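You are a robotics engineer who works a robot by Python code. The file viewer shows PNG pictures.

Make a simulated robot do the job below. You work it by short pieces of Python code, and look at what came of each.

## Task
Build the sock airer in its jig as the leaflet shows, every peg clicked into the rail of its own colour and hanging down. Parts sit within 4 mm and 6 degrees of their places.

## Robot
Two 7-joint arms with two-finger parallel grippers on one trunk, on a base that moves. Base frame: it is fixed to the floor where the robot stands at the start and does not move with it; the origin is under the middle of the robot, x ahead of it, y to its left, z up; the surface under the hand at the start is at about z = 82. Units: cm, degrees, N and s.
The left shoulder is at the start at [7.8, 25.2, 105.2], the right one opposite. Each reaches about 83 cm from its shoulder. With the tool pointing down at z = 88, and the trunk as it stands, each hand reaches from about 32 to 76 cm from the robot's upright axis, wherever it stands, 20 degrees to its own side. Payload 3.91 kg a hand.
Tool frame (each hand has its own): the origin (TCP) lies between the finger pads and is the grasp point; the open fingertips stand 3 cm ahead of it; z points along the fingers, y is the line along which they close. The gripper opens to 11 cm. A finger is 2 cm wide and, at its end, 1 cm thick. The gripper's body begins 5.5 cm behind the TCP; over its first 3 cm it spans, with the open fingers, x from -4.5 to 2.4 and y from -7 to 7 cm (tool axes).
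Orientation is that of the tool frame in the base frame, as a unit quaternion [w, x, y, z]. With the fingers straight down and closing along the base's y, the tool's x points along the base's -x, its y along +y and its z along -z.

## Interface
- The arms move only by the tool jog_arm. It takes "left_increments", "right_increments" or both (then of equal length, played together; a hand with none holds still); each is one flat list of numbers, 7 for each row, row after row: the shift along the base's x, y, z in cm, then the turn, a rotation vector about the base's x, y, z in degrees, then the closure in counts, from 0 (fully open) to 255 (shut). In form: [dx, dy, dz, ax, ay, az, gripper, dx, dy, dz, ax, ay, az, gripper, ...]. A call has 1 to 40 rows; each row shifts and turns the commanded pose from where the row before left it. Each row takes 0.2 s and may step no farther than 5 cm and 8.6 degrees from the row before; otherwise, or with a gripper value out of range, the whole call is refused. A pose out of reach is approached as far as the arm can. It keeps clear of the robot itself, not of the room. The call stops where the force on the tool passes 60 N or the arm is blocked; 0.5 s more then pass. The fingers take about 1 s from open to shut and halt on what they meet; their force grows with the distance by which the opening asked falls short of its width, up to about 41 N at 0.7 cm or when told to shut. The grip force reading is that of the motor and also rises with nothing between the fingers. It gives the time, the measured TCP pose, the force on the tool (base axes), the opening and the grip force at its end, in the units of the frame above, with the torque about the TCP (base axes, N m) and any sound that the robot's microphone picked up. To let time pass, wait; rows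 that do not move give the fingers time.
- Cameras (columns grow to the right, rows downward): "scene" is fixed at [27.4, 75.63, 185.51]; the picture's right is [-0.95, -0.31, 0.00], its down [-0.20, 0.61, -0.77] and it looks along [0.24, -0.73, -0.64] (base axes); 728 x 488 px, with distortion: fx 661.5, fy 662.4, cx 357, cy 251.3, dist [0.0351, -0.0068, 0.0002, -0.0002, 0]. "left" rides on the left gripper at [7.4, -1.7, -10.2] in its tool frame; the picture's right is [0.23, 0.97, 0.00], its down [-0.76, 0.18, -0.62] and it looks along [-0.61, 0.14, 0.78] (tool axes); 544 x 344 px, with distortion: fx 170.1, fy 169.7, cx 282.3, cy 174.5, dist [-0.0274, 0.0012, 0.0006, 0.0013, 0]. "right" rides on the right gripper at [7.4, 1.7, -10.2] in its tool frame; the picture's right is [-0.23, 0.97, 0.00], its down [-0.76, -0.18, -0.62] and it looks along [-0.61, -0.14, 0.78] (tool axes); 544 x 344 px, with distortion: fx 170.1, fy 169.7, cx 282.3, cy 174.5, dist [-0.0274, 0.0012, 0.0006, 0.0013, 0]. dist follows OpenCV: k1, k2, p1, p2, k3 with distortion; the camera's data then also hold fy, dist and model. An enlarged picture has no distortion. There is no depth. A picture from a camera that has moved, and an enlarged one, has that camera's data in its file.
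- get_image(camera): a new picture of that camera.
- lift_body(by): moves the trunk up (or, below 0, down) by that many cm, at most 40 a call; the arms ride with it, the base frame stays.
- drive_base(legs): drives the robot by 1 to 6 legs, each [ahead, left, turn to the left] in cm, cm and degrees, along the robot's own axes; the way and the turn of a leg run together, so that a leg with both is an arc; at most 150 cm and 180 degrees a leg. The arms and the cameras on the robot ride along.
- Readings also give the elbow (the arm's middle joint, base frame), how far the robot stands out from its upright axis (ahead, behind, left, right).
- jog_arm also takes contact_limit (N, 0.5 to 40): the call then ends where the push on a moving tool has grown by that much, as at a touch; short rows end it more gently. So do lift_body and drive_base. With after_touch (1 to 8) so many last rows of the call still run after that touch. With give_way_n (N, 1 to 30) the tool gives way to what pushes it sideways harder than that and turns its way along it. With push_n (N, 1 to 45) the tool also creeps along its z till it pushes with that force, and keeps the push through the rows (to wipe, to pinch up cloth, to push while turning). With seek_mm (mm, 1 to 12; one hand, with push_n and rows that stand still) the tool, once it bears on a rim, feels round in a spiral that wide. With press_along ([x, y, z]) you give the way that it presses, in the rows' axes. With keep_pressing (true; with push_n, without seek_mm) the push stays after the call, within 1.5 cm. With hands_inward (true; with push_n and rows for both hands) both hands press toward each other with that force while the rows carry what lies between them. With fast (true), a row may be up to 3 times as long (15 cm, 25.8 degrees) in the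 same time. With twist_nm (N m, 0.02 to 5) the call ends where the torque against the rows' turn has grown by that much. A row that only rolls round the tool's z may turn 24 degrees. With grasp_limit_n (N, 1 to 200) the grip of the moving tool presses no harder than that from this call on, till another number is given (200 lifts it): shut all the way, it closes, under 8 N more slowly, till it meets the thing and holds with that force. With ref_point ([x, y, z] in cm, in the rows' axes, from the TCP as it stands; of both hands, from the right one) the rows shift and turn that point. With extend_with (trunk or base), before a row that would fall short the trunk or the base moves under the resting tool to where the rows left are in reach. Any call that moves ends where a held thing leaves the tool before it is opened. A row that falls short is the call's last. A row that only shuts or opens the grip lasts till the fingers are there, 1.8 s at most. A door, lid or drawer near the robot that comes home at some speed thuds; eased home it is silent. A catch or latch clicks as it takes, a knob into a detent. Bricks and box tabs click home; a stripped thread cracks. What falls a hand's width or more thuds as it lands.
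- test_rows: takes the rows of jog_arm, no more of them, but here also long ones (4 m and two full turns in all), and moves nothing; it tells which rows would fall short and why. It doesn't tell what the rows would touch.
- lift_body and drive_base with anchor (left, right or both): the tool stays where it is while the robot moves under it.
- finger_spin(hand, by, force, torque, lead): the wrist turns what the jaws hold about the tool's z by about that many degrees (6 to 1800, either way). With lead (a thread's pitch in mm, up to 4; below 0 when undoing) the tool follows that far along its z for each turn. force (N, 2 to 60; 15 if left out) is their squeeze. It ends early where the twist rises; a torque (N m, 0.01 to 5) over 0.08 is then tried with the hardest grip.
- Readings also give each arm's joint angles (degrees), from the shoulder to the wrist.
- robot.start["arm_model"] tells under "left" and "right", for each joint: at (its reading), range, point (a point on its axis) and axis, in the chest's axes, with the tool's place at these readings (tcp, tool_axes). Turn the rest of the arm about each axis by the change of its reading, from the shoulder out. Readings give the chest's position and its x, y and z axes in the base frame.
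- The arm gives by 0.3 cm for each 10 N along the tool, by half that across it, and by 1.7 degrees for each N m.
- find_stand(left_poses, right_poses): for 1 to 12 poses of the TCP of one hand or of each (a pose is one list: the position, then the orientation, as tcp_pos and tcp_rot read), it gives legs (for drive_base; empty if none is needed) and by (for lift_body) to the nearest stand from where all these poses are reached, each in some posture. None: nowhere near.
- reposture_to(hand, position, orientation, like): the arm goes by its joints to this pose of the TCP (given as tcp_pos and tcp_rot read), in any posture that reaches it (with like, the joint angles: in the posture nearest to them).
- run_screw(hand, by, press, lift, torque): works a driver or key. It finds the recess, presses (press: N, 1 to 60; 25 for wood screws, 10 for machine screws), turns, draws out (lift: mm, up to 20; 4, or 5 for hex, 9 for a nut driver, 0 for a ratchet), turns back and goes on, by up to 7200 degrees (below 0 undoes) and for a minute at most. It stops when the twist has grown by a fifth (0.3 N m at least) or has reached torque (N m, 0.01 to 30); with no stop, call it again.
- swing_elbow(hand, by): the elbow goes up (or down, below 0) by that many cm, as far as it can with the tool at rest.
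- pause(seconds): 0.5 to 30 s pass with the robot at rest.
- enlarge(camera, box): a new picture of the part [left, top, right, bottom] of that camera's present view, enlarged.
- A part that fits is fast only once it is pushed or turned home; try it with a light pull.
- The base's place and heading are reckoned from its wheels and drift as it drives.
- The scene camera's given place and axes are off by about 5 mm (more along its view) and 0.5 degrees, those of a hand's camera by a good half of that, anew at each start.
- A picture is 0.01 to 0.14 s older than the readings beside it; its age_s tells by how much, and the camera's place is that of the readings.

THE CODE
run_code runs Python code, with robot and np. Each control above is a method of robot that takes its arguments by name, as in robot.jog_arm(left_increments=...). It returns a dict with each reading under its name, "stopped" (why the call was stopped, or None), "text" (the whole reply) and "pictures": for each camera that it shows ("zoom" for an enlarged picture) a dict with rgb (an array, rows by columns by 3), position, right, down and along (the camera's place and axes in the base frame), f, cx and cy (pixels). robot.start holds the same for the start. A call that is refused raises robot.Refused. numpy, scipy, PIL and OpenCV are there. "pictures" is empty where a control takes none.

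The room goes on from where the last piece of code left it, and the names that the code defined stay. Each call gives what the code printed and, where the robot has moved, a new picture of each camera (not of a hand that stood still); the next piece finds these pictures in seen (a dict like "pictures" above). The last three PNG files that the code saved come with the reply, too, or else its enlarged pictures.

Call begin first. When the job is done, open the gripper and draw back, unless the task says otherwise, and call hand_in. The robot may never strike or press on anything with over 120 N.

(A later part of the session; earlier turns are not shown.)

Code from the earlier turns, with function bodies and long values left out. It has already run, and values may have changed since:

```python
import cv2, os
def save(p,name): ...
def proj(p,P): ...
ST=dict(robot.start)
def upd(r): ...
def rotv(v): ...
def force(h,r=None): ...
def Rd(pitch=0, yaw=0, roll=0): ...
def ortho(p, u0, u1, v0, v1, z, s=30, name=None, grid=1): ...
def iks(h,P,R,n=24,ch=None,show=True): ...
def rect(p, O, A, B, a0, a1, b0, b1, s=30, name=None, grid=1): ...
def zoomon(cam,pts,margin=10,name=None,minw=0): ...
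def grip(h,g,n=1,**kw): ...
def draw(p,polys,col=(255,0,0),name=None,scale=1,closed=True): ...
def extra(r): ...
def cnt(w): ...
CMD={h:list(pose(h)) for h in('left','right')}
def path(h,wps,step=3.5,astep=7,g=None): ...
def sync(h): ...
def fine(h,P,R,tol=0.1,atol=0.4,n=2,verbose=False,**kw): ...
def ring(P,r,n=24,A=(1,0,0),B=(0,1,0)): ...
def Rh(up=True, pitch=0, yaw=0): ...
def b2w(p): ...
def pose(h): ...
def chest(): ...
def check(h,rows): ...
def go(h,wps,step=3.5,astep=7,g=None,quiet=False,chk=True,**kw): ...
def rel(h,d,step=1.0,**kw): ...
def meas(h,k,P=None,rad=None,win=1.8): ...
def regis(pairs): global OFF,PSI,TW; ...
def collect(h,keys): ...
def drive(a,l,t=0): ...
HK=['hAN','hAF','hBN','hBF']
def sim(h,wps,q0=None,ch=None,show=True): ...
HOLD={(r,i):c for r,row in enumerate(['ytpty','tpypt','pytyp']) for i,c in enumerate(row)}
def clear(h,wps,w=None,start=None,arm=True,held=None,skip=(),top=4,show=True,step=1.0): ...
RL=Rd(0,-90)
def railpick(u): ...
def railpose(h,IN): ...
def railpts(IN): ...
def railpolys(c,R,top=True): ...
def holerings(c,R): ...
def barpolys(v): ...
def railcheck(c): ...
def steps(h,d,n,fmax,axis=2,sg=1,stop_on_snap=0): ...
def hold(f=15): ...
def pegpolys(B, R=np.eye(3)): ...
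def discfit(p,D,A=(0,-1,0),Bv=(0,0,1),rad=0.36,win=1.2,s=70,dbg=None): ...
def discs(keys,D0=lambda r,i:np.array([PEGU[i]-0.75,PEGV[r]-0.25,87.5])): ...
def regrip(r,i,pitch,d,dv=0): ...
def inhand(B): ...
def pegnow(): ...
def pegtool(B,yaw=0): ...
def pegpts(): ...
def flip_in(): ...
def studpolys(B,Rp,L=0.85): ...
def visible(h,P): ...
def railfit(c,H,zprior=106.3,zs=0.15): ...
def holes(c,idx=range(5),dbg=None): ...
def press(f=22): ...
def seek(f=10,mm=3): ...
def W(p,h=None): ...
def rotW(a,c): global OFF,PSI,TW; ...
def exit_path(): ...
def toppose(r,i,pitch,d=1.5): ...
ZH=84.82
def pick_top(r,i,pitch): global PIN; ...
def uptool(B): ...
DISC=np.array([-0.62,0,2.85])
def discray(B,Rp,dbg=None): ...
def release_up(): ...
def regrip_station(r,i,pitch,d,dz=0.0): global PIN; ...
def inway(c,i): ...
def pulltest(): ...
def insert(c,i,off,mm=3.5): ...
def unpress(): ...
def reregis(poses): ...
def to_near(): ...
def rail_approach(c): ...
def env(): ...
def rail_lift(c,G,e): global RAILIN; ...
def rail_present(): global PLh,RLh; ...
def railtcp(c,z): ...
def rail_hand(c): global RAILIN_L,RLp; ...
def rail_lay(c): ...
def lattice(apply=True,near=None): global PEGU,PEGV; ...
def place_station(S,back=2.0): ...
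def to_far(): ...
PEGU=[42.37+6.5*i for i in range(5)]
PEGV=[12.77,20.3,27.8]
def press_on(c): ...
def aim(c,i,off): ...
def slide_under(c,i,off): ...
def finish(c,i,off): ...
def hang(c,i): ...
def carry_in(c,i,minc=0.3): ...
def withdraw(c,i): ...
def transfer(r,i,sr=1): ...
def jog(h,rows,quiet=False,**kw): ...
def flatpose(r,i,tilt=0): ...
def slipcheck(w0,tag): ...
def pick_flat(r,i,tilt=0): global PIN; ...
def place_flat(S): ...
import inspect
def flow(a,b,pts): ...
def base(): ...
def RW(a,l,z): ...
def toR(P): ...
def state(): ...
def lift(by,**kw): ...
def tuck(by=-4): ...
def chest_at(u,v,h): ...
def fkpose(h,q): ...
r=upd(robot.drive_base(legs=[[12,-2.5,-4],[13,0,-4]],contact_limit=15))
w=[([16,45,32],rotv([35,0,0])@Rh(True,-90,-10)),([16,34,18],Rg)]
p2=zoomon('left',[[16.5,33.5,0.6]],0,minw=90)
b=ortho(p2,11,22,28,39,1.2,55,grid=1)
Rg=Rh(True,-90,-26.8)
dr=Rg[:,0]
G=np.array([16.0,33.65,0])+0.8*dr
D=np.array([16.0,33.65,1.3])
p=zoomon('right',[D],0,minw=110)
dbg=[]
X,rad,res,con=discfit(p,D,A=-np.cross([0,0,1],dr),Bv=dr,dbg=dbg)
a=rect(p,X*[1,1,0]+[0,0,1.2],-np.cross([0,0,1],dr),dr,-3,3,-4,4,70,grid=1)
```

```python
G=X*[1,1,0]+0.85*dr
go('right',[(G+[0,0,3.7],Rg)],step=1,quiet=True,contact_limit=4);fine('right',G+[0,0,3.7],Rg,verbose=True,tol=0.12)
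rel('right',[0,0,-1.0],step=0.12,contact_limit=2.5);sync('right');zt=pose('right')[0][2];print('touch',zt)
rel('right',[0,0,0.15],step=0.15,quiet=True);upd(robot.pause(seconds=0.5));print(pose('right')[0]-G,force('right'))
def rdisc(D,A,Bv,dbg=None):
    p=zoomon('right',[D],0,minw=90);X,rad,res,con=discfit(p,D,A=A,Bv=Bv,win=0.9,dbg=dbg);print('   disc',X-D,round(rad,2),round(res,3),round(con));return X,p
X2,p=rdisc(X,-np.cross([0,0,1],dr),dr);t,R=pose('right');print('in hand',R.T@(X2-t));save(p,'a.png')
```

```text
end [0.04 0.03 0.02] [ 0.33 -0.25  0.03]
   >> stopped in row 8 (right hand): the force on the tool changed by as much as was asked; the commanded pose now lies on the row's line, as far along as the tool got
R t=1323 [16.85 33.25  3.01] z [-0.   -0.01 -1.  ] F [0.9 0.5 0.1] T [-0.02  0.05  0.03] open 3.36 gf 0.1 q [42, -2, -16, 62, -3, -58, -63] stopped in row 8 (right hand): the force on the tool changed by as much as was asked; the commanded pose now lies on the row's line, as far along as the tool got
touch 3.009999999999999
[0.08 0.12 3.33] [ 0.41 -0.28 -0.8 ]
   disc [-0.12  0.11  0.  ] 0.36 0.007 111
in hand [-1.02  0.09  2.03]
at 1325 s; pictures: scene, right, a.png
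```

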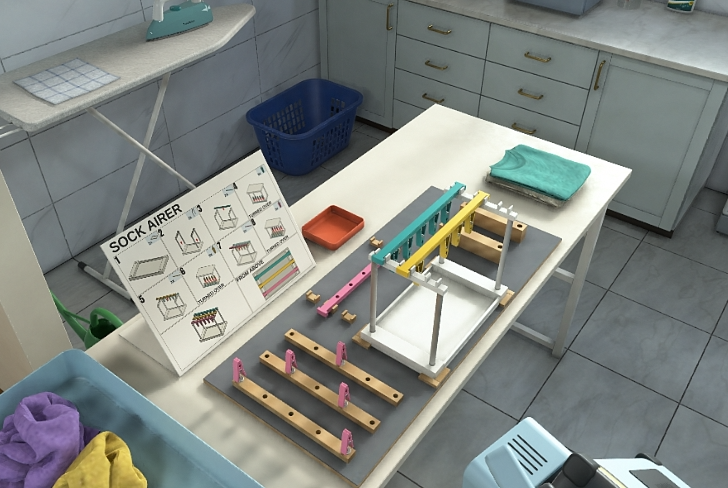

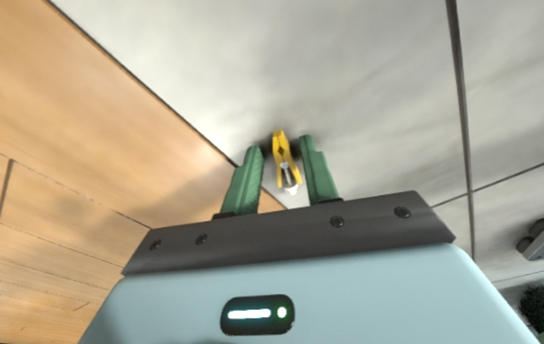

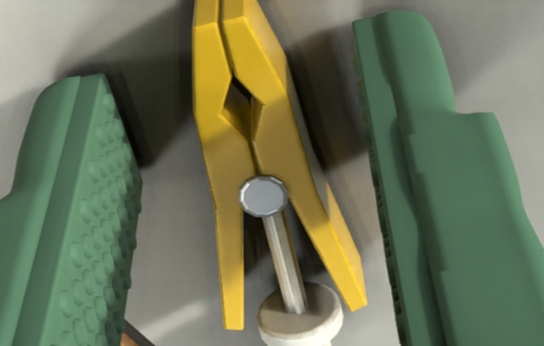

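```python
rel('right',-0.22*dr+[0,0,-0.2],step=0.15,quiet=True);upd(robot.pause(seconds=0.5));print(pose('right')[0]-G,force('right'))
grip('right',255,n=3,grasp_limit_n=20);t,R=pose('right');zg=t[2]
X2,p=rdisc(X,-np.cross([0,0,1],dr),dr);Din=R.T@(X2-t);print('in hand',Din)
rel('right',[0,0,1.0],step=0.25,quiet=True)
def rcheck(tag=''):
    t,R=pose('right');D=t+R@Din;X3,p=rdisc(D,R[:,1],R[:,0]);print(tag,'disc in hand',R.T@(X3-t),'open',ST['right_opening'],ST['right_grip_force']);return p
upd(robot.pause(seconds=0.5));rcheck();upd(robot.pause(seconds=10));save(rcheck(),'a.png')
```

```text
[-0.26  0.18  3.13] [ 0.04 -1.04  0.7 ]
R t=1327 [16.58 33.39  3.14] z [-0. -0. -1.] F [-0.6  0.1  0.4] T [ 0.01 -0.02 -0.01] open 1.64 gf 19.8 q [42, -2, -16, 62, -4, -58, -63] 
   disc [-0.16  0.12  0.  ] 0.37 0.01 108
in hand [-0.73 -0.03  1.84]
   disc [ 0.01 -0.   -0.  ] 0.36 0.006 99
 disc in hand [-0.72 -0.03  1.84] open 1.64 19.1
   disc [ 0.01  0.   -0.  ] 0.36 0.007 99
 disc in hand [-0.72 -0.03  1.84] open 1.64 19.8
at 1339 s; pictures: scene, right, a.png
```

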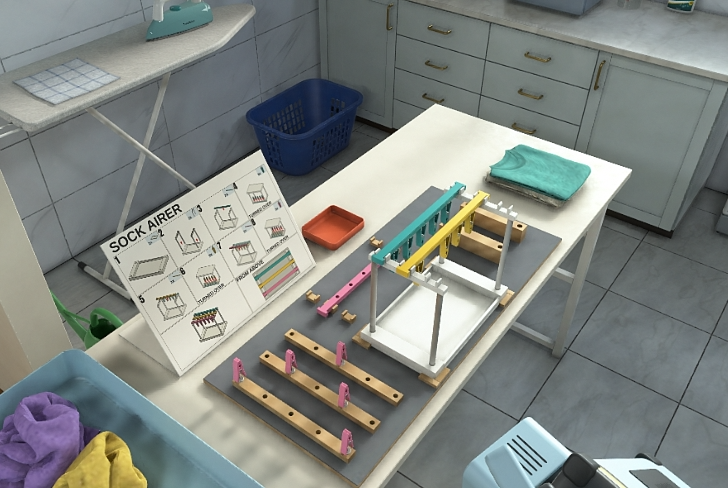

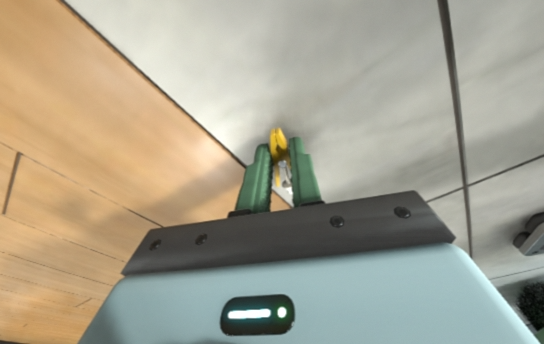

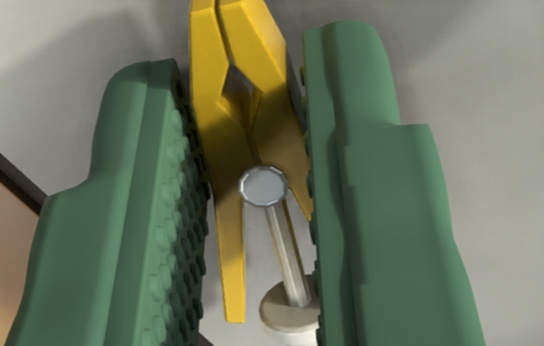

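```python
H=base()[1]
w=[([16.5,34,18],Rg),([16,45,32],rotv([35,0,0])@Rh(True,-90,-10)),(RW(58,-12,42),rotv([0,0,H-90])@rotv([62,0,0])@Rh(True,-90,0))]
sim('right',w);go('right',w,step=2.5,astep=6,quiet=True,contact_limit=12);state();rcheck()
r=upd(robot.drive_base(legs=[[-13,0,4],[-12,4,4]],contact_limit=15));extra(r);sync('left');sync('right');state()
```

```text
[16.5 34.  18. ] z [ 0. -0. -1.] q [35, 6, -23, 101, 0, -87, -58] minmargin 24 err 0.0 elbow [19.  4. 42.] wrist [17. 34. 37.]
[16 45 32] z [ 0.    0.57 -0.82] q [41, 15, -32, 120, -2, -73, -62] minmargin 24 err 0.0 elbow [25.  5. 42.] wrist [16. 34. 48.]
[19.44 53.76 42.  ] z [ 0.27  0.84 -0.47] q [48, 10, -33, 119, -28, -62, -52] minmargin 23 err 0.0 elbow [24. 10. 41.] wrist [14. 38. 51.]
base [-9.7  2.2] 72.2 chest(R) [13.6 -0.  76. ] pitch 47.6 out [62.0, 30.9, 36.8, 31.3] travel [-0.4, 51.0]
   left tcp [-11.8  61.3  38.8] elbow [-34.   26.2  41.5] q [ 43.  11. -17. 124.  -6. -74. -69.]
   right tcp [19.4 53.7 41.9] elbow [16.8  8.1 41.1] q [ 42.  -1. -24. 119. -28. -56. -65.]
   disc [ 0.01 -0.    0.  ] 0.36 0.004 121
 disc in hand [-0.72 -0.03  1.84] open 1.64 20.2
base [-20.1 -21.8] 79.7 chest(R) [14.6  0.1 75.8] pitch 47.6 out [62.0, 30.9, 36.8, 31.3] travel [-0.3, 51.1]
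   left tcp [-30.1  37.5  39. ] elbow [-47.4  -0.3  41.5] q [ 43.  11. -17. 124.  -6. -74. -69.]
   right tcp [ 2.  34.1 41.8] elbow [  5.7 -11.2  41.4] q [ 42.  -1. -24. 119. -28. -56. -65.]
at 1364 s; pictures: scene, right, left, 1946_zoom.png
```

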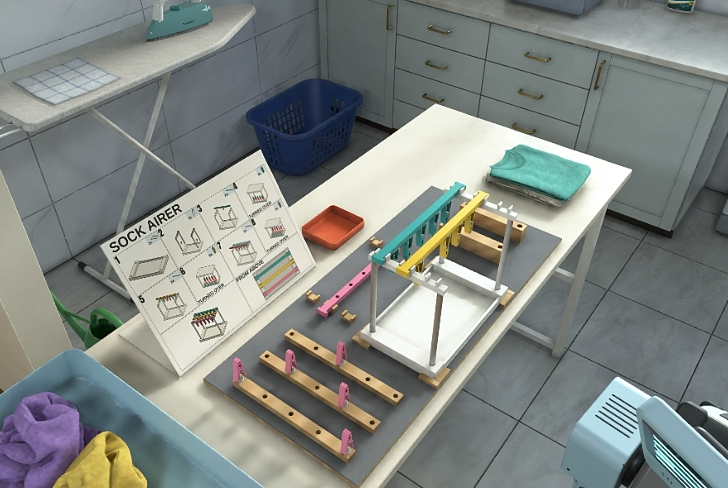

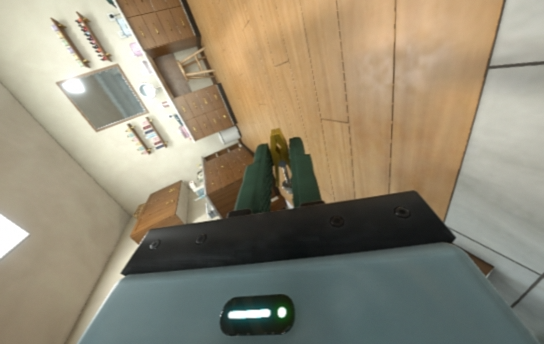

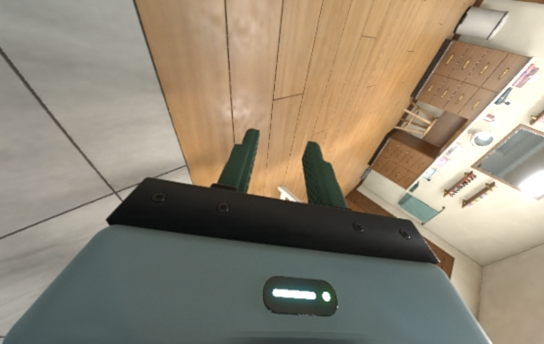

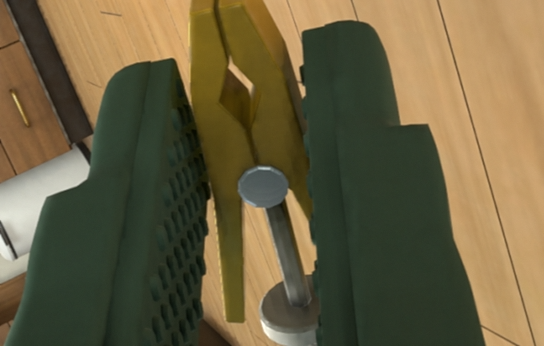

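```python
drive(0,-2.5,0)
for k in range(5):
    lift(10.2,contact_limit=15)
    if ST['stopped'] or b2w(ST['left_elbow'])[0]<-55 or b2w(ST['right_elbow'])[0]>24: break
    tuck(-3)
state();rcheck();
```

```text
[-24.0, -14.92, 61.2] None [-17.69 -21.71   0.  ] 79.91126199979601
base [-17.7 -21.7] 79.9 chest(R) [11.5 -0.  84.9] pitch 44.6 out [62.0, 32.1, 43.4, 32.6] travel [-10.5, 40.9]
   left tcp [-27.7  37.   49. ] elbow [-49.9   2.6  52.3] q [ 50.  22. -26. 121.  -2. -77. -56.]
   right tcp [ 4.4 33.6 52.1] elbow [ 10.5 -10.4  50.3] q [ 45.   3. -27. 117. -25. -60. -60.]
base [-17.7 -21.7] 79.9 chest(R) [ 8.2 -0.2 96.1] pitch 38.5 out [62.0, 32.4, 44.2, 34.0] travel [-20.7, 30.7]
   left tcp [-27.7  37.   59.3] elbow [-50.7   2.4  64.8] q [ 49.  23. -29. 114.   0. -73. -54.]
   right tcp [ 4.4 33.6 62.2] elbow [ 12.1 -10.4  62.2] q [ 45.   6. -29. 110. -24. -59. -55.]
base [-17.7 -21.7] 79.9 chest(R) [  6.1  -0.2 105.8] pitch 33.1 out [62.0, 31.4, 42.5, 34.9] travel [-30.9, 20.5]
   left tcp [-27.5  37.1  69.4] elbow [-49.2   1.6  74.3] q [ 45.  20. -26. 111.   1. -73. -57.]
   right tcp [ 4.5 33.6 72.3] elbow [ 13.4 -10.2  72.7] q [ 44.   8. -31. 106. -22. -60. -52.]
base [-17.7 -21.7] 79.9 chest(R) [  4.3  -0.1 115.7] pitch 25.6 out [62.0, 28.6, 43.9, 34.3] travel [-41.1, 10.3]
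   left tcp [-27.6  37.   79.7] elbow [-50.1   2.   85.8] q [ 43.  22. -30. 107.   3. -72. -54.]
   right tcp [ 4.5 33.6 82.6] elbow [ 12.6 -10.5  83. ] q [ 39.   7. -30. 103. -21. -58. -53.]
base [-17.7 -21.7] 79.9 chest(R) [ -1.6  -0.1 126. ] pitch 7.4 out [62.0, 28.0, 42.4, 34.4] travel [-51.3, 0.1]
   left tcp [-27.6  37.   89.9] elbow [-48.9   0.4  97.7] q [ 32.  20. -31.  94.   5. -66. -56.]
   right tcp [ 4.4 33.7 92.7] elbow [ 12.3 -11.3  95.8] q [ 30.   7. -31.  90. -18. -53. -50.]
base [-17.7 -21.7] 79.9 chest(R) [ -1.7  -0.1 126. ] pitch 7.1 out [62.0, 28.0, 33.8, 31.9] travel [-51.3, 0.1]
   left tcp [-27.5  37.1  89.9] elbow [-42.6  -3.3  95.6] q [ 26.   6. -15.  93.  -2. -67. -73.]
   right tcp [ 4.4 33.7 92.7] elbow [ 10.3 -12.   95.6] q [ 28.   3. -26.  90. -19. -52. -56.]
   disc [-0.01  0.   -0.  ] 0.37 0.004 122
 disc in hand [-0.74 -0.02  1.84] open 1.64 19.9
at 1409 s; pictures: scene, right, left, 1965_zoom.png
```

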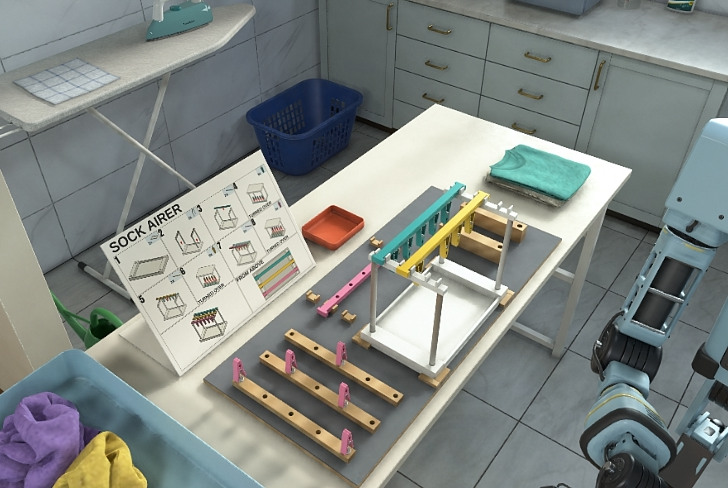

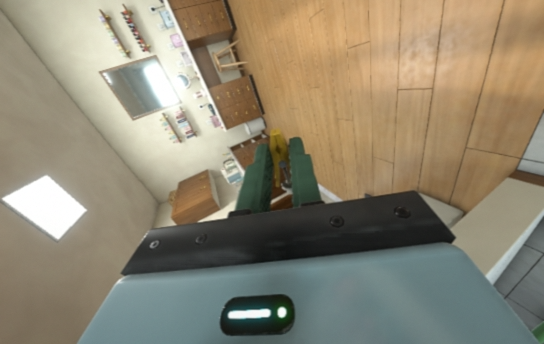

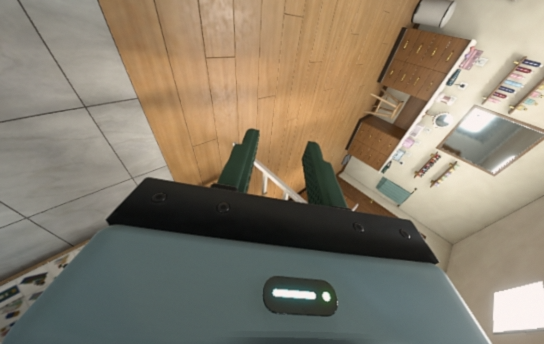

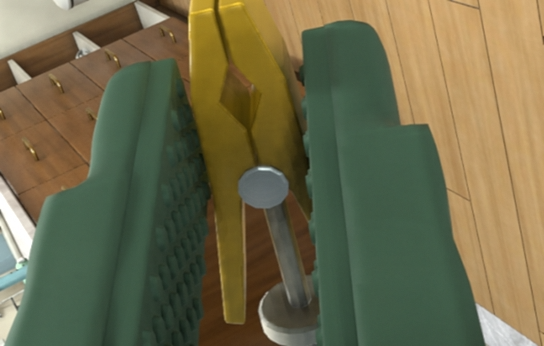

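```python
H=base()[1]
go('left',[(RW(52,22,120),rotv([0,0,H])@rotv([0,-65,0])@RL)],step=3,astep=6,quiet=True,contact_limit=15)
go('right',[(RW(54,-14,122),rotv([0,0,H-90])@rotv([80,0,0])@Rh(True,-90,0))],step=3,astep=6,quiet=True,contact_limit=15);tuck(-5);state()
c,Rc=chest();cR=toR(c);RcR=rotv([0,0,-base()[1]])@Rc
for b in((-1,10,0),(0,-2,0),(-3,20,0)):
    print(b);iks('right',[40,20.5,88.4],Rh(True,0),ch=chest_at(*b),n=16)
```

```text
base [-17.7 -21.7] 79.9 chest(R) [ -1.8  -0.1 126.1] pitch 7.0 out [57.4, 28.0, 32.3, 30.9] travel [-51.3, 0.1]
   left tcp [-30.2  33.6 120. ] elbow [-37.3   3.5 100.3] q [ 42.  -2.  -5. 125.  -4. -95. -87.]
   right tcp [  5.7  29.  122. ] elbow [ 8.2 -5.3 99.8] q [ 40.  -3. -20. 121. -17. -77. -74.]
(-1, 10, 0)
right [40.  20.5 88.4] z [1. 0. 0.] x [0. 0. 1.]
    margin 15 [25, -8, -73, 69, -77, -71, -82] elbow [10. -8. 95.]
    margin 13 [20, -10, -65, 69, 94, 65, 97] elbow [ 8. -7. 95.]
(0, -2, 0)
right [40.  20.5 88.4] z [1. 0. 0.] x [0. 0. 1.]
(-3, 20, 0)
right [40.  20.5 88.4] z [1. 0. 0.] x [0. 0. 1.]
    margin 28 [19, 5, -63, 85, -79, -61, -85] elbow [ 6. -6. 94.]
at 1436 s; pictures: scene, right, left
```

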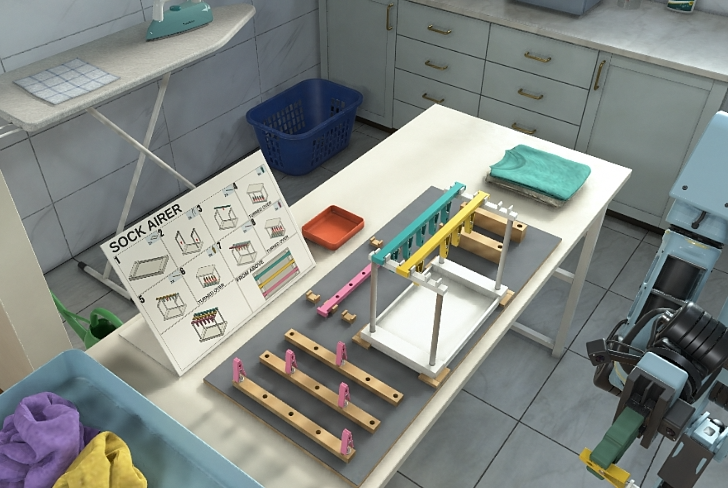

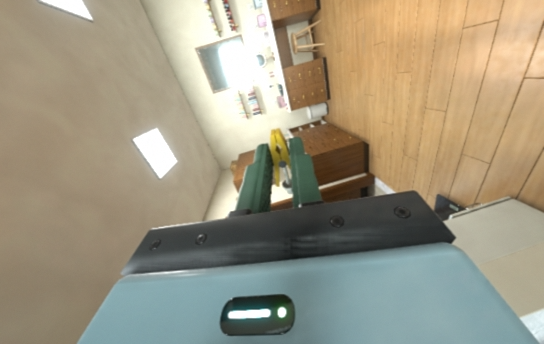

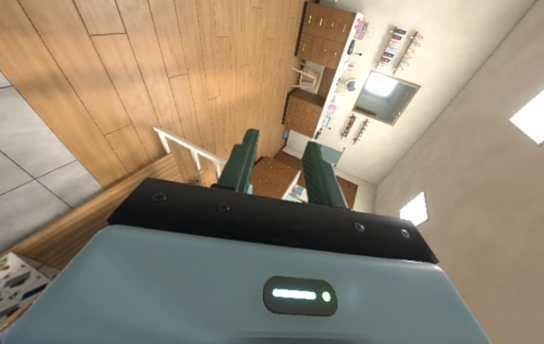

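```python
r=upd(robot.drive_base(legs=[[17.8,-4.7,0],[0,0,-80]]));extra(r);sync('left');sync('right');state()
b,h=base();d=rotv([0,0,-h])@(np.array([-5,22,0])-b)
drive(float(d[0]),float(d[1]),float(-h));state();rcheck();
```

```text
base [-9.9 -5. ] 0.1 chest(R) [ -1.5  -0.1 126.2] pitch 7.0 out [57.4, 28.0, 32.3, 31.0] travel [-51.4, 0.1]
   left tcp [ 42.2  17.6 120. ] elbow [ 11.7  19.3 100.4] q [ 42.  -2.  -5. 125.  -4. -95. -87.]
   right tcp [ 44.4 -18.6 122.1] elbow [ 11.1 -27.5  99.9] q [ 40.  -3. -20. 121. -17. -77. -74.]
[2.19, 22.28, -18.2] None [-4.82 21.93  0.  ] 0.5112619997960124
base [-4.8 21.9] 0.5 chest(R) [ -1.7  -0.4 126.2] pitch 7.0 out [57.4, 28.0, 32.3, 30.9] travel [-51.4, 0.1]
   left tcp [ 47.1  44.1 120. ] elbow [ 16.4  45.9 100.5] q [ 42.  -2.  -5. 125.  -4. -95. -87.]
   right tcp [ 49.4   8.  122. ] elbow [16.  -0.8 99.7] q [ 40.  -3. -20. 121. -17. -77. -74.]
   disc [0.   0.   0.01] 0.37 0.01 130
 disc in hand [-0.73 -0.03  1.84] open 1.64 19.5
at 1444 s; pictures: scene, right, left, 1976_zoom.png
```

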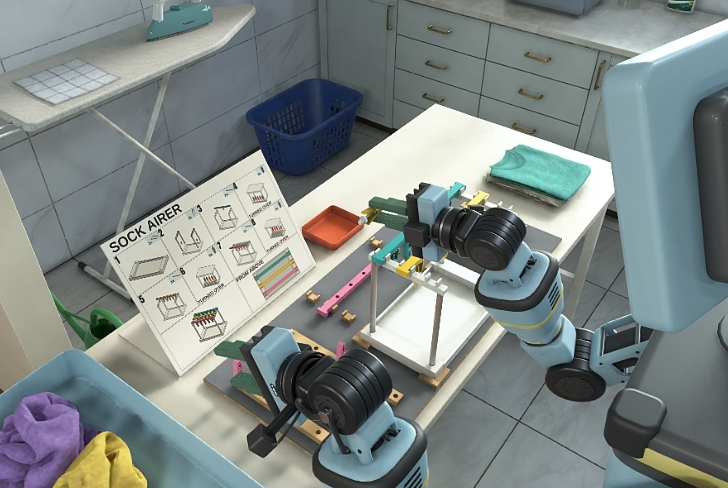

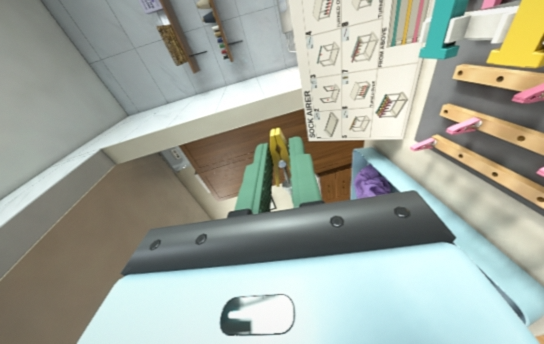

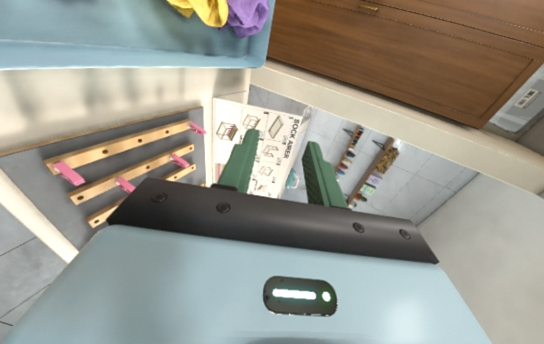

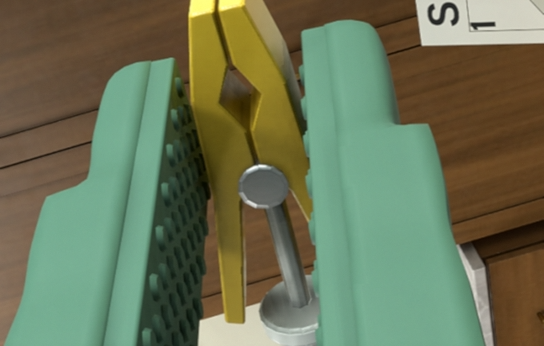

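```python
w=[([47,32,110],rotv([0,-15,0])@RL)];sim('left',w);clear('left',w);go('left',w,step=3,astep=6,quiet=True);upd(robot.pause(seconds=0.6))
p=zoomon('left',[[42,12,ZH],[69,29,ZH],[42,29,ZH],[69,12,ZH]],1)
im=ortho(p,36,74,8,34,ZH,24,grid=0)
for r in range(3):
    for i in range(5):
        cv2.circle(im,(int((34-PEGV[r])*24),int((74-PEGU[i])*24)),11,(255,0,0),1)
save(im,'a.png');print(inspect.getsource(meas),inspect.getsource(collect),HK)
```

```text
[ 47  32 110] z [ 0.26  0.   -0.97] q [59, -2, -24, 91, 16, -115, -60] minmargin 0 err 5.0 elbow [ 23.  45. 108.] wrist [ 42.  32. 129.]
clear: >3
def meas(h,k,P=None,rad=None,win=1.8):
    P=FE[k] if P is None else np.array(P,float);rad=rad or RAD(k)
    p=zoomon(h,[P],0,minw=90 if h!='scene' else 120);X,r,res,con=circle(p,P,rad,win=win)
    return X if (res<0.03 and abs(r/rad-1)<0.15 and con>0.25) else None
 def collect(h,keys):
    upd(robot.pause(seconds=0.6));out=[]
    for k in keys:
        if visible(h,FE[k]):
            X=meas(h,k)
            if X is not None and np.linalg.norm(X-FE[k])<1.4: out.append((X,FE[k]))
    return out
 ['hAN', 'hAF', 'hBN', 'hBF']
at 1449 s; pictures: scene, left, a.png
```

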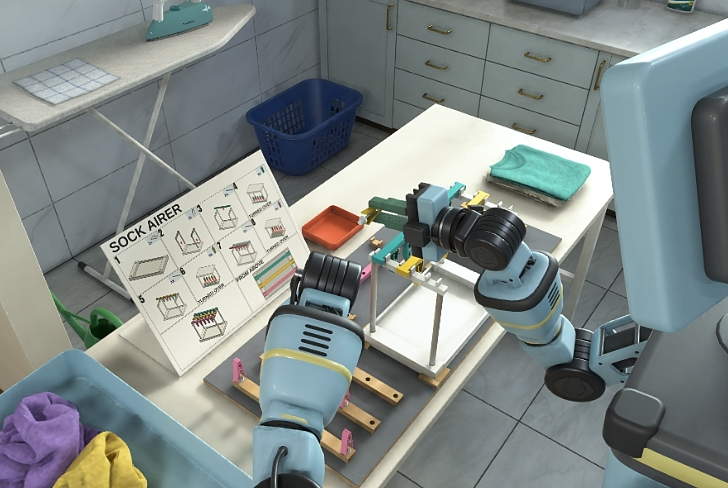

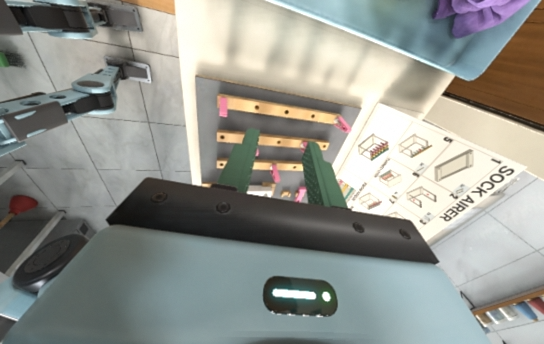

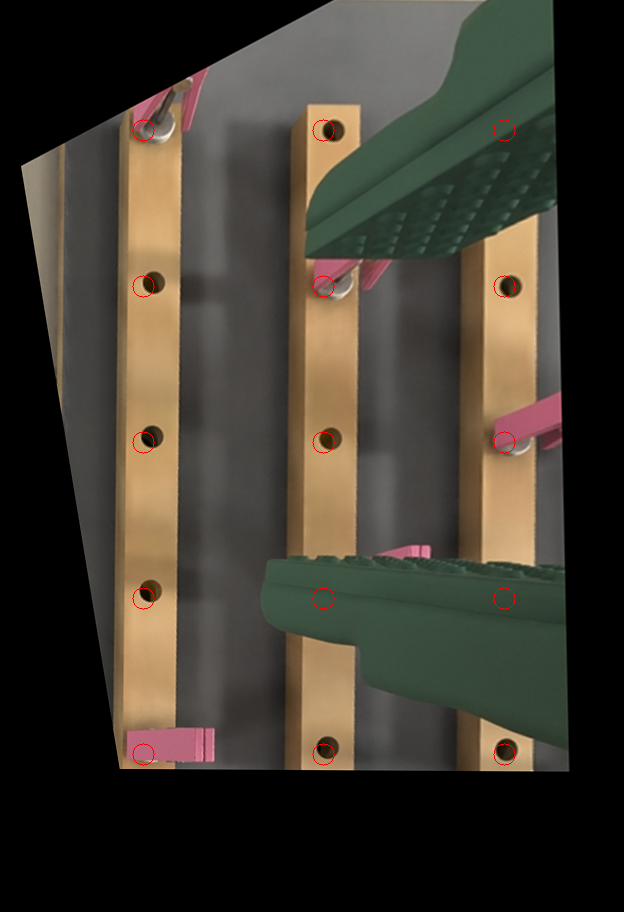

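```python
prs=[]
for (r_,i_) in[(0,0),(1,0),(2,1),(2,2),(1,2),(2,3),(0,3),(1,4)]:
    P=np.array([PEGU[i_],PEGV[r_],ZH]);X=meas('left','s',P,0.475,1.4)
    if X is not None: prs.append((X,P))
regis(prs);state()
w=[([50,48,118],rotv([0,-45,0])@RL)];clear('left',w);go('left',w,step=3,astep=6,quiet=True)
PINR=np.array([-3.58,-0.03,2.46])
S=np.array([PEGU[0],PEGV[1],ZH]);R0=Rh(True,0)
def rtool(B): return np.array(B,float)-R0@PINR
Rmid=rotv([45,0,0])@Rh(True,-5)
w=[([47,17,113],Rmid),(rtool(S+[0,0,14]),R0),(rtool(S+[0,0,7]),R0)]
print(CMD['right'][1],Rmid)
sim('right',w+[(rtool(S),R0)]);clear('right',w+[(rtool(S),R0)],top=6);print(check('right',path('right',w+[(rtool(S),R0)])))
```

```text
regis n=8 yaw 0.59 shift at features [-0.17  0.3 ] rms 0.085 max 0.17
base [-5.  21.6] 1.1 chest(R) [ -1.7  -0.3 126.2] pitch 7.1 out [57.4, 28.0, 43.5, 31.0] travel [-51.4, 0.1]
   left tcp [ 46.7  32.5 110. ] elbow [ 26.   58.  122.7] q [ 90.  24. -76.  91.  70. -95. -27.]
   right tcp [ 49.3   8.3 122. ] elbow [16.1 -0.9 99.4] q [ 40.  -3. -20. 121. -17. -77. -74.]
clear: >3
[[ 0.01 -0.18  0.98]
 [-1.   -0.01  0.01]
 [ 0.   -0.98 -0.18]] [[ 0.09  0.    1.  ]
 [-0.7  -0.71  0.06]
 [ 0.7  -0.71 -0.06]]
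[ 47  17 113] z [ 1.    0.06 -0.06] q [39, 11, -48, 115, -33, -68, -84] minmargin 24 err 0.0 elbow [15. -7. 99.] wrist [ 28.  16. 114.]
[ 40.1   20.49 102.4 ] z [1. 0. 0.] q [34, 13, -68, 109, -55, -76, -105] minmargin 30 err 0.0 elbow [12. -8. 97.] wrist [ 21.  20. 102.]
[40.1  20.49 95.4 ] z [1. 0. 0.] q [30, 13, -70, 98, -62, -71, -94] minmargin 36 err 0.0 elbow [10. -8. 96.] wrist [21. 20. 95.]
[40.1  20.49 88.4 ] z [1. 0. 0.] q [28, 11, -71, 85, -70, -68, -82] minmargin 34 err 0.0 elbow [ 9. -7. 95.] wrist [21. 20. 88.]
clear: motor-board 1.2@3, motor-table 1.8@3, finger-strip1 2.6@3, body-board 3.1@3, body-table 4.0@3, finger-board 4.3@3
None
at 1451 s; pictures: scene, left, 1988_zoom.png, 1989_zoom.png, 1990_zoom.png
```

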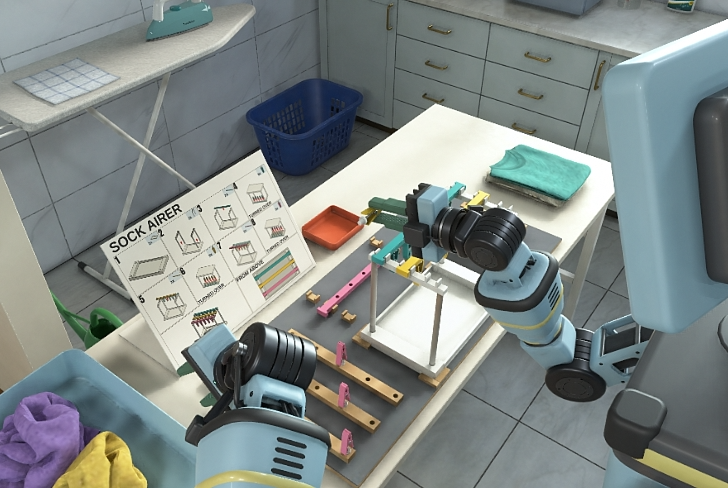

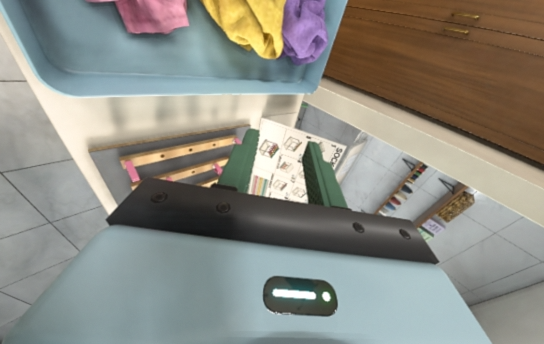

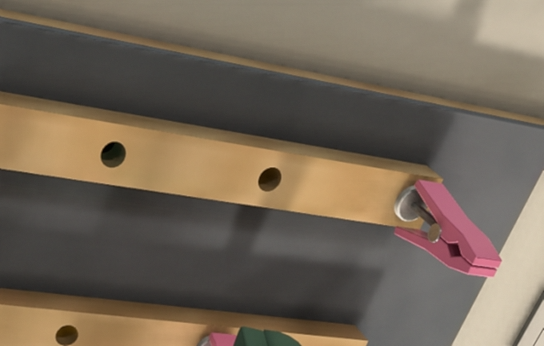

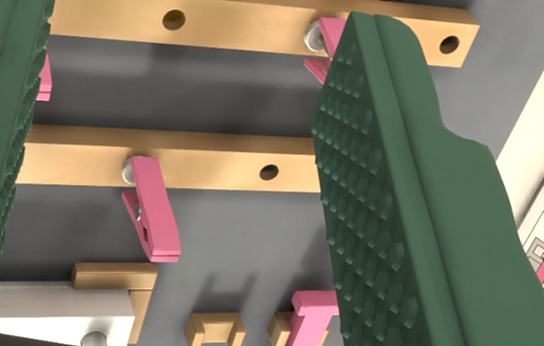

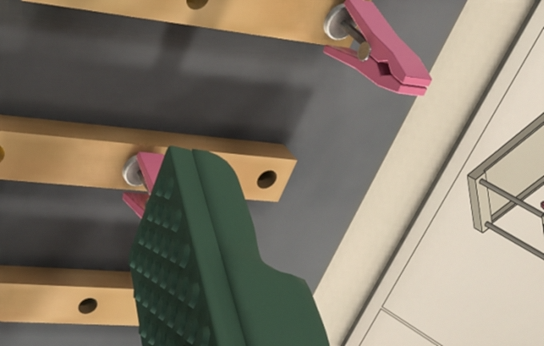

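```python
go('right',w,step=2.5,astep=6,quiet=True)
go('right',[(rtool(S+[0,0,1.3]),R0)],step=1,quiet=True,contact_limit=4);fine('right',rtool(S+[0,0,1.3]),R0,verbose=True);upd(robot.pause(seconds=0.6))
def rpeg():
    t,R=pose('right');return t+R@PINR,np.stack([R[:,2],-R[:,1],R[:,0]],1)
B,Rp=rpeg();print(B-S)
ims=[]
for cam in('left','scene'):
    p=zoomon(cam,[S+[0,0,1.5]],0,minw=90 if cam=='left' else 120)
    im=draw(p,[ring(S,0.475),ring(B-[0,0,0.9],0.4)]);h_,w_=im.shape[:2];cx,cy=proj(p,S+[0,0,1])[0];cx=int(np.clip(cx,90,w_-90));cy=int(np.clip(cy,90,h_-90))
    ims.append(cv2.resize(im[cy-90:cy+90,cx-90:cx+90],(540,540),interpolation=cv2.INTER_CUBIC))
save(np.hstack(ims),'a.png')
```

```text
end [ 0.12 -0.08  0.  ] [0.13 0.19 0.07]
[-0.12  0.05  1.3 ]
at 1460 s; pictures: scene, right, a.png
```

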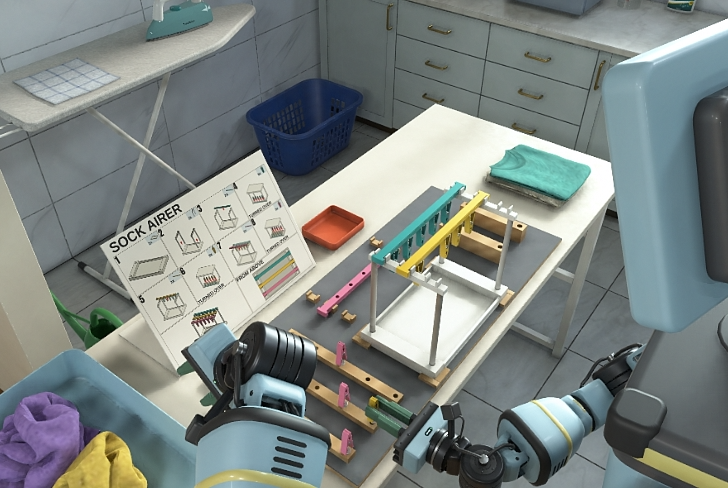

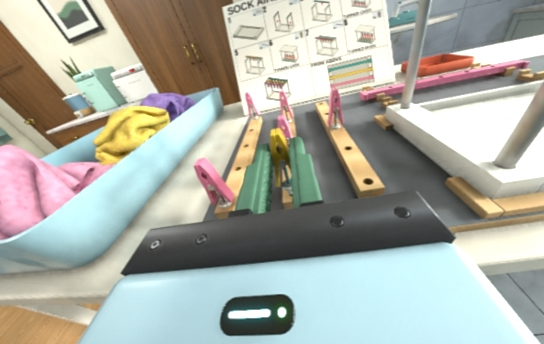

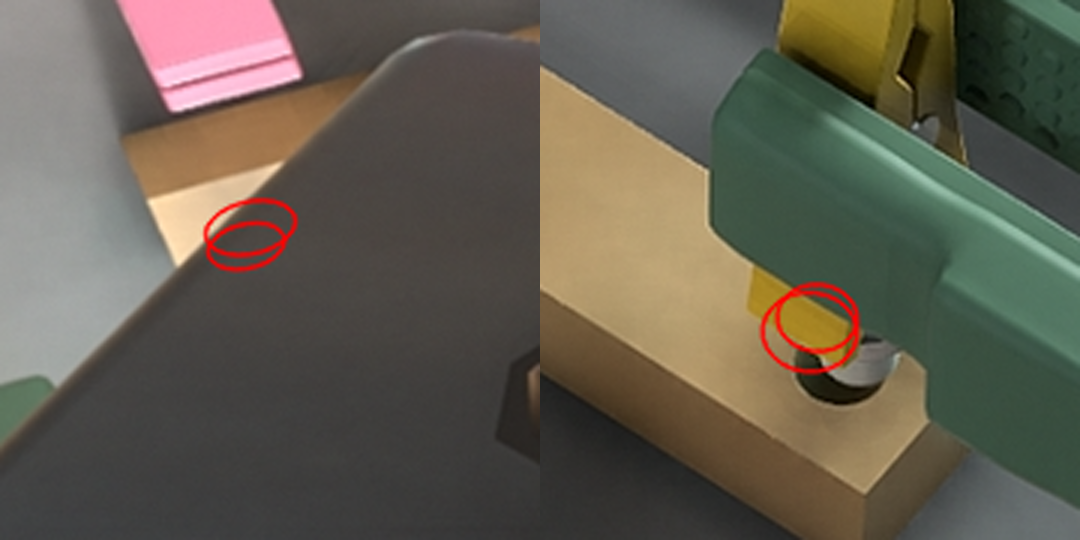

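```python
rel('right',[0.2,0,0],quiet=True);upd(robot.pause(seconds=0.5));print(rpeg()[0]-S)
jog('right',[[0,0,-0.15,0,0,0,255]]*5+[[0]*6+[255]]*3,quiet=True);B,Rp=rpeg();print('   tried',B-S,force('right').round(1))
def slook():
    p=zoomon('scene',[S+[0,0,1.5]],0,minw=120);im=p['rgb'];cx,cy=proj(p,S+[0,0,1])[0].astype(int);cy=int(np.clip(cy,110,im.shape[0]-110));save(cv2.resize(im[cy-110:cy+110,cx-110:cx+110],(660,660),interpolation=cv2.INTER_CUBIC),'a.png')
slook();save(rcheck(),'b.png')
```

```text
[ 0.18 -0.1   1.34]
   tried [0.18 0.02 0.65] [-1.  -3.3  4.1]
   disc [-0.   -0.01 -0.01] 0.37 0.01 112
 disc in hand [-0.73 -0.02  1.84] open 1.64 19.8
at 1463 s; pictures: scene, right, a.png, b.png
```

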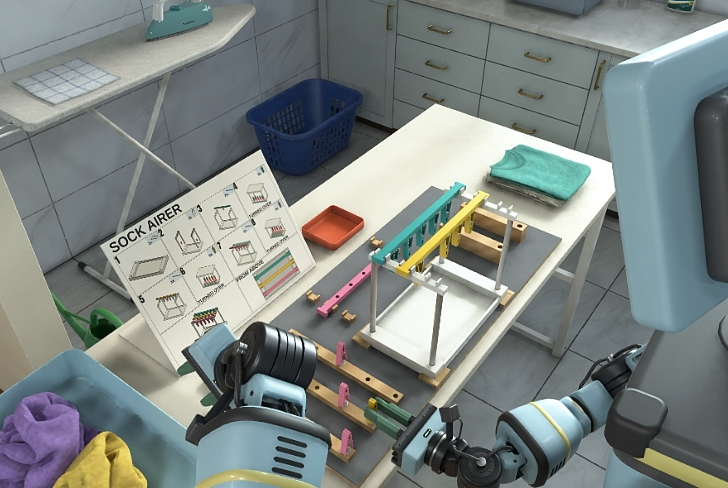

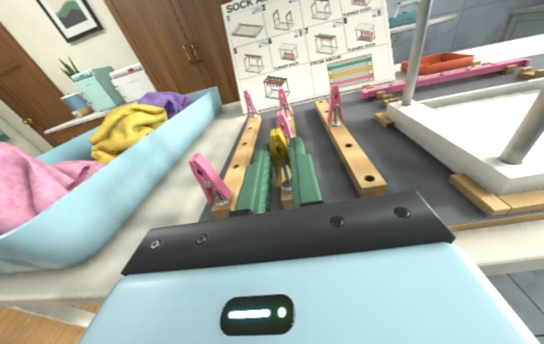

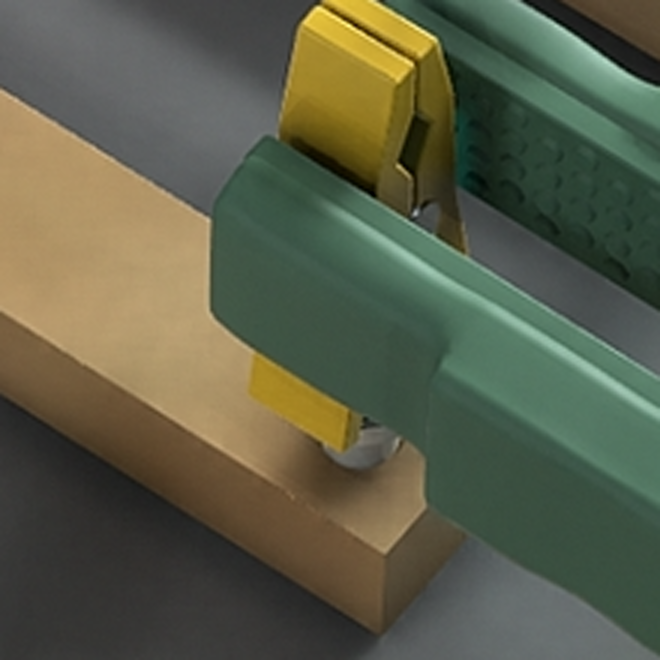

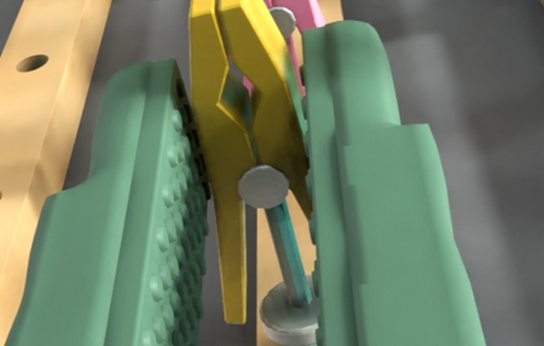

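```python
rel('right',[-0.04,-0.12,0.03],quiet=True);upd(robot.pause(seconds=0.5));print(rpeg()[0]-S,force('right').round(1))
for k in range(8):
    F=force('right');B=rpeg()[0]
    if B[2]-S[2]<0.12 or F[2]>4.5: break
    d=np.clip(F[:2]*0.025,-0.08,0.08)*(np.abs(F[:2])>1.2)
    jog('right',[[d[0],d[1],-0.12,0,0,0,255]]+[[0]*6+[255]]*3,quiet=True);print(k,rpeg()[0]-S,force('right').round(1))
slook()
```

```text
[ 0.09 -0.17  0.6 ] [ 2.5 -0.1 -0.4]
0 [ 0.11 -0.06  0.46] [ 1.3  0.  -1. ]
1 [ 0.05 -0.12  0.4 ] [ 0.1  0.1 -1.1]
2 [ 0.21 -0.06  0.33] [ 0.3 -0.1 -0.7]
3 [ 0.17 -0.15 -0.06] [ 1.  -0.1 -0.8]
at 1468 s; pictures: scene, right, a.png
```

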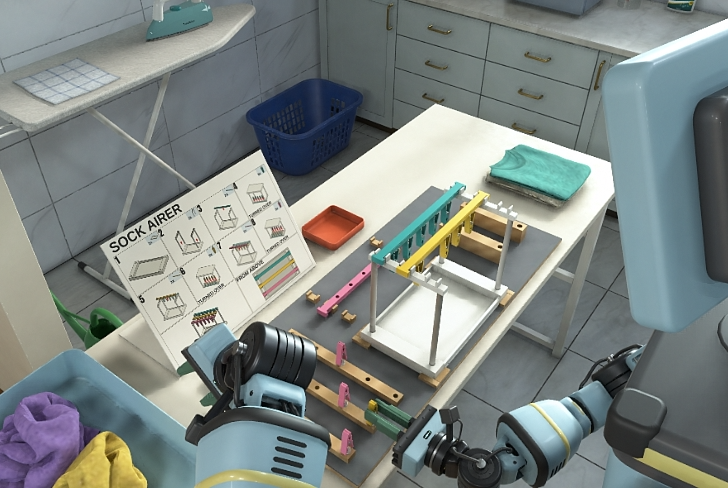

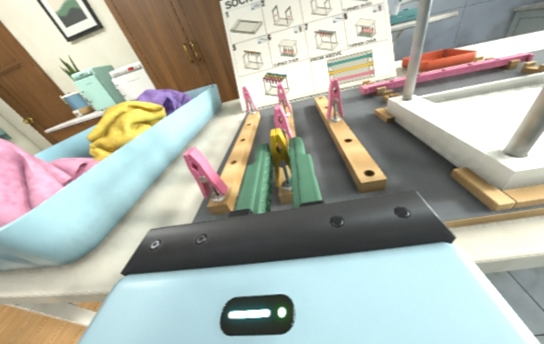

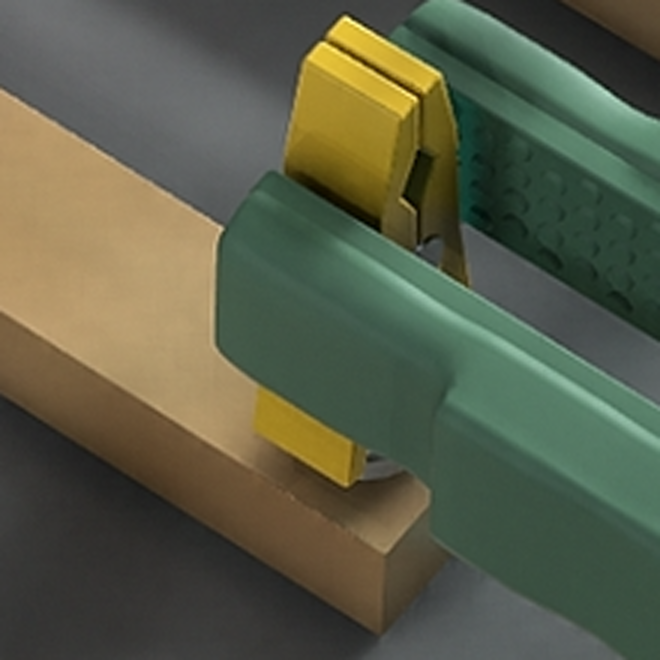

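```python
grip('right',cnt(3.2),n=2,quiet=True,grasp_limit_n=200);sync('right');HOLD[(1,0)]='y'
rel('right',[-2.8,0,0.3],step=0.8,quiet=True);rel('right',[0,0,8],step=2,quiet=True);slook()
w=[([42,20,106],R0),([47,17,115],Rmid),([50,6,124],rotv([0,0,-90])@rotv([80,0,0])@Rh(True,-90,0))]
clear('right',w);go('right',w,step=3,astep=7,quiet=True);state()
w=[([52,0,124],rotv([0,0,-90])@rotv([60,0,0])@Rh(True,-90,0)),([50,-6,124],Rd(45,0)),([44,-6,120],Rd(0,0))]
sim('right',w);print(check('right',path('right',w)))
```

```text
clear: >3
base [-5.  21.6] 1.1 chest(R) [ -1.8  -0.2 126.2] pitch 7.1 out [59.9, 28.0, 56.8, 31.0] travel [-51.4, 0.1]
   left tcp [ 50.1  48.1 118.1] elbow [ 17.5  70.9 124.1] q [ 90.  51. -71. 109.  54. -78. -35.]
   right tcp [ 50.1   6.  124.2] elbow [ 17.4  -1.2 100.9] q [ 43.  -3. -15. 120. -14. -78. -78.]
[ 52   0 124] z [ 0.87 -0.   -0.5 ] q [56, 6, -10, 112, 3, -100, -78] minmargin 15 err 0.0 elbow [ 23.  -6. 106.] wrist [ 36.  -0. 133.]
[ 50  -6 124] z [ 0.71  0.   -0.71] q [62, -4, 8, 108, -6, -115, -9] minmargin 0 err 1.1 elbow [ 25.  -2. 109.] wrist [ 37.  -6. 137.]
[ 44  -6 120] z [ 0.  0. -1.] q [89, -23, 55, 91, -84, -115, -53] minmargin 0 err 11.7 elbow [ 27.   7. 123.] wrist [ 42. -14. 139.]
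None
at 1475 s; pictures: scene, right, a.png
```

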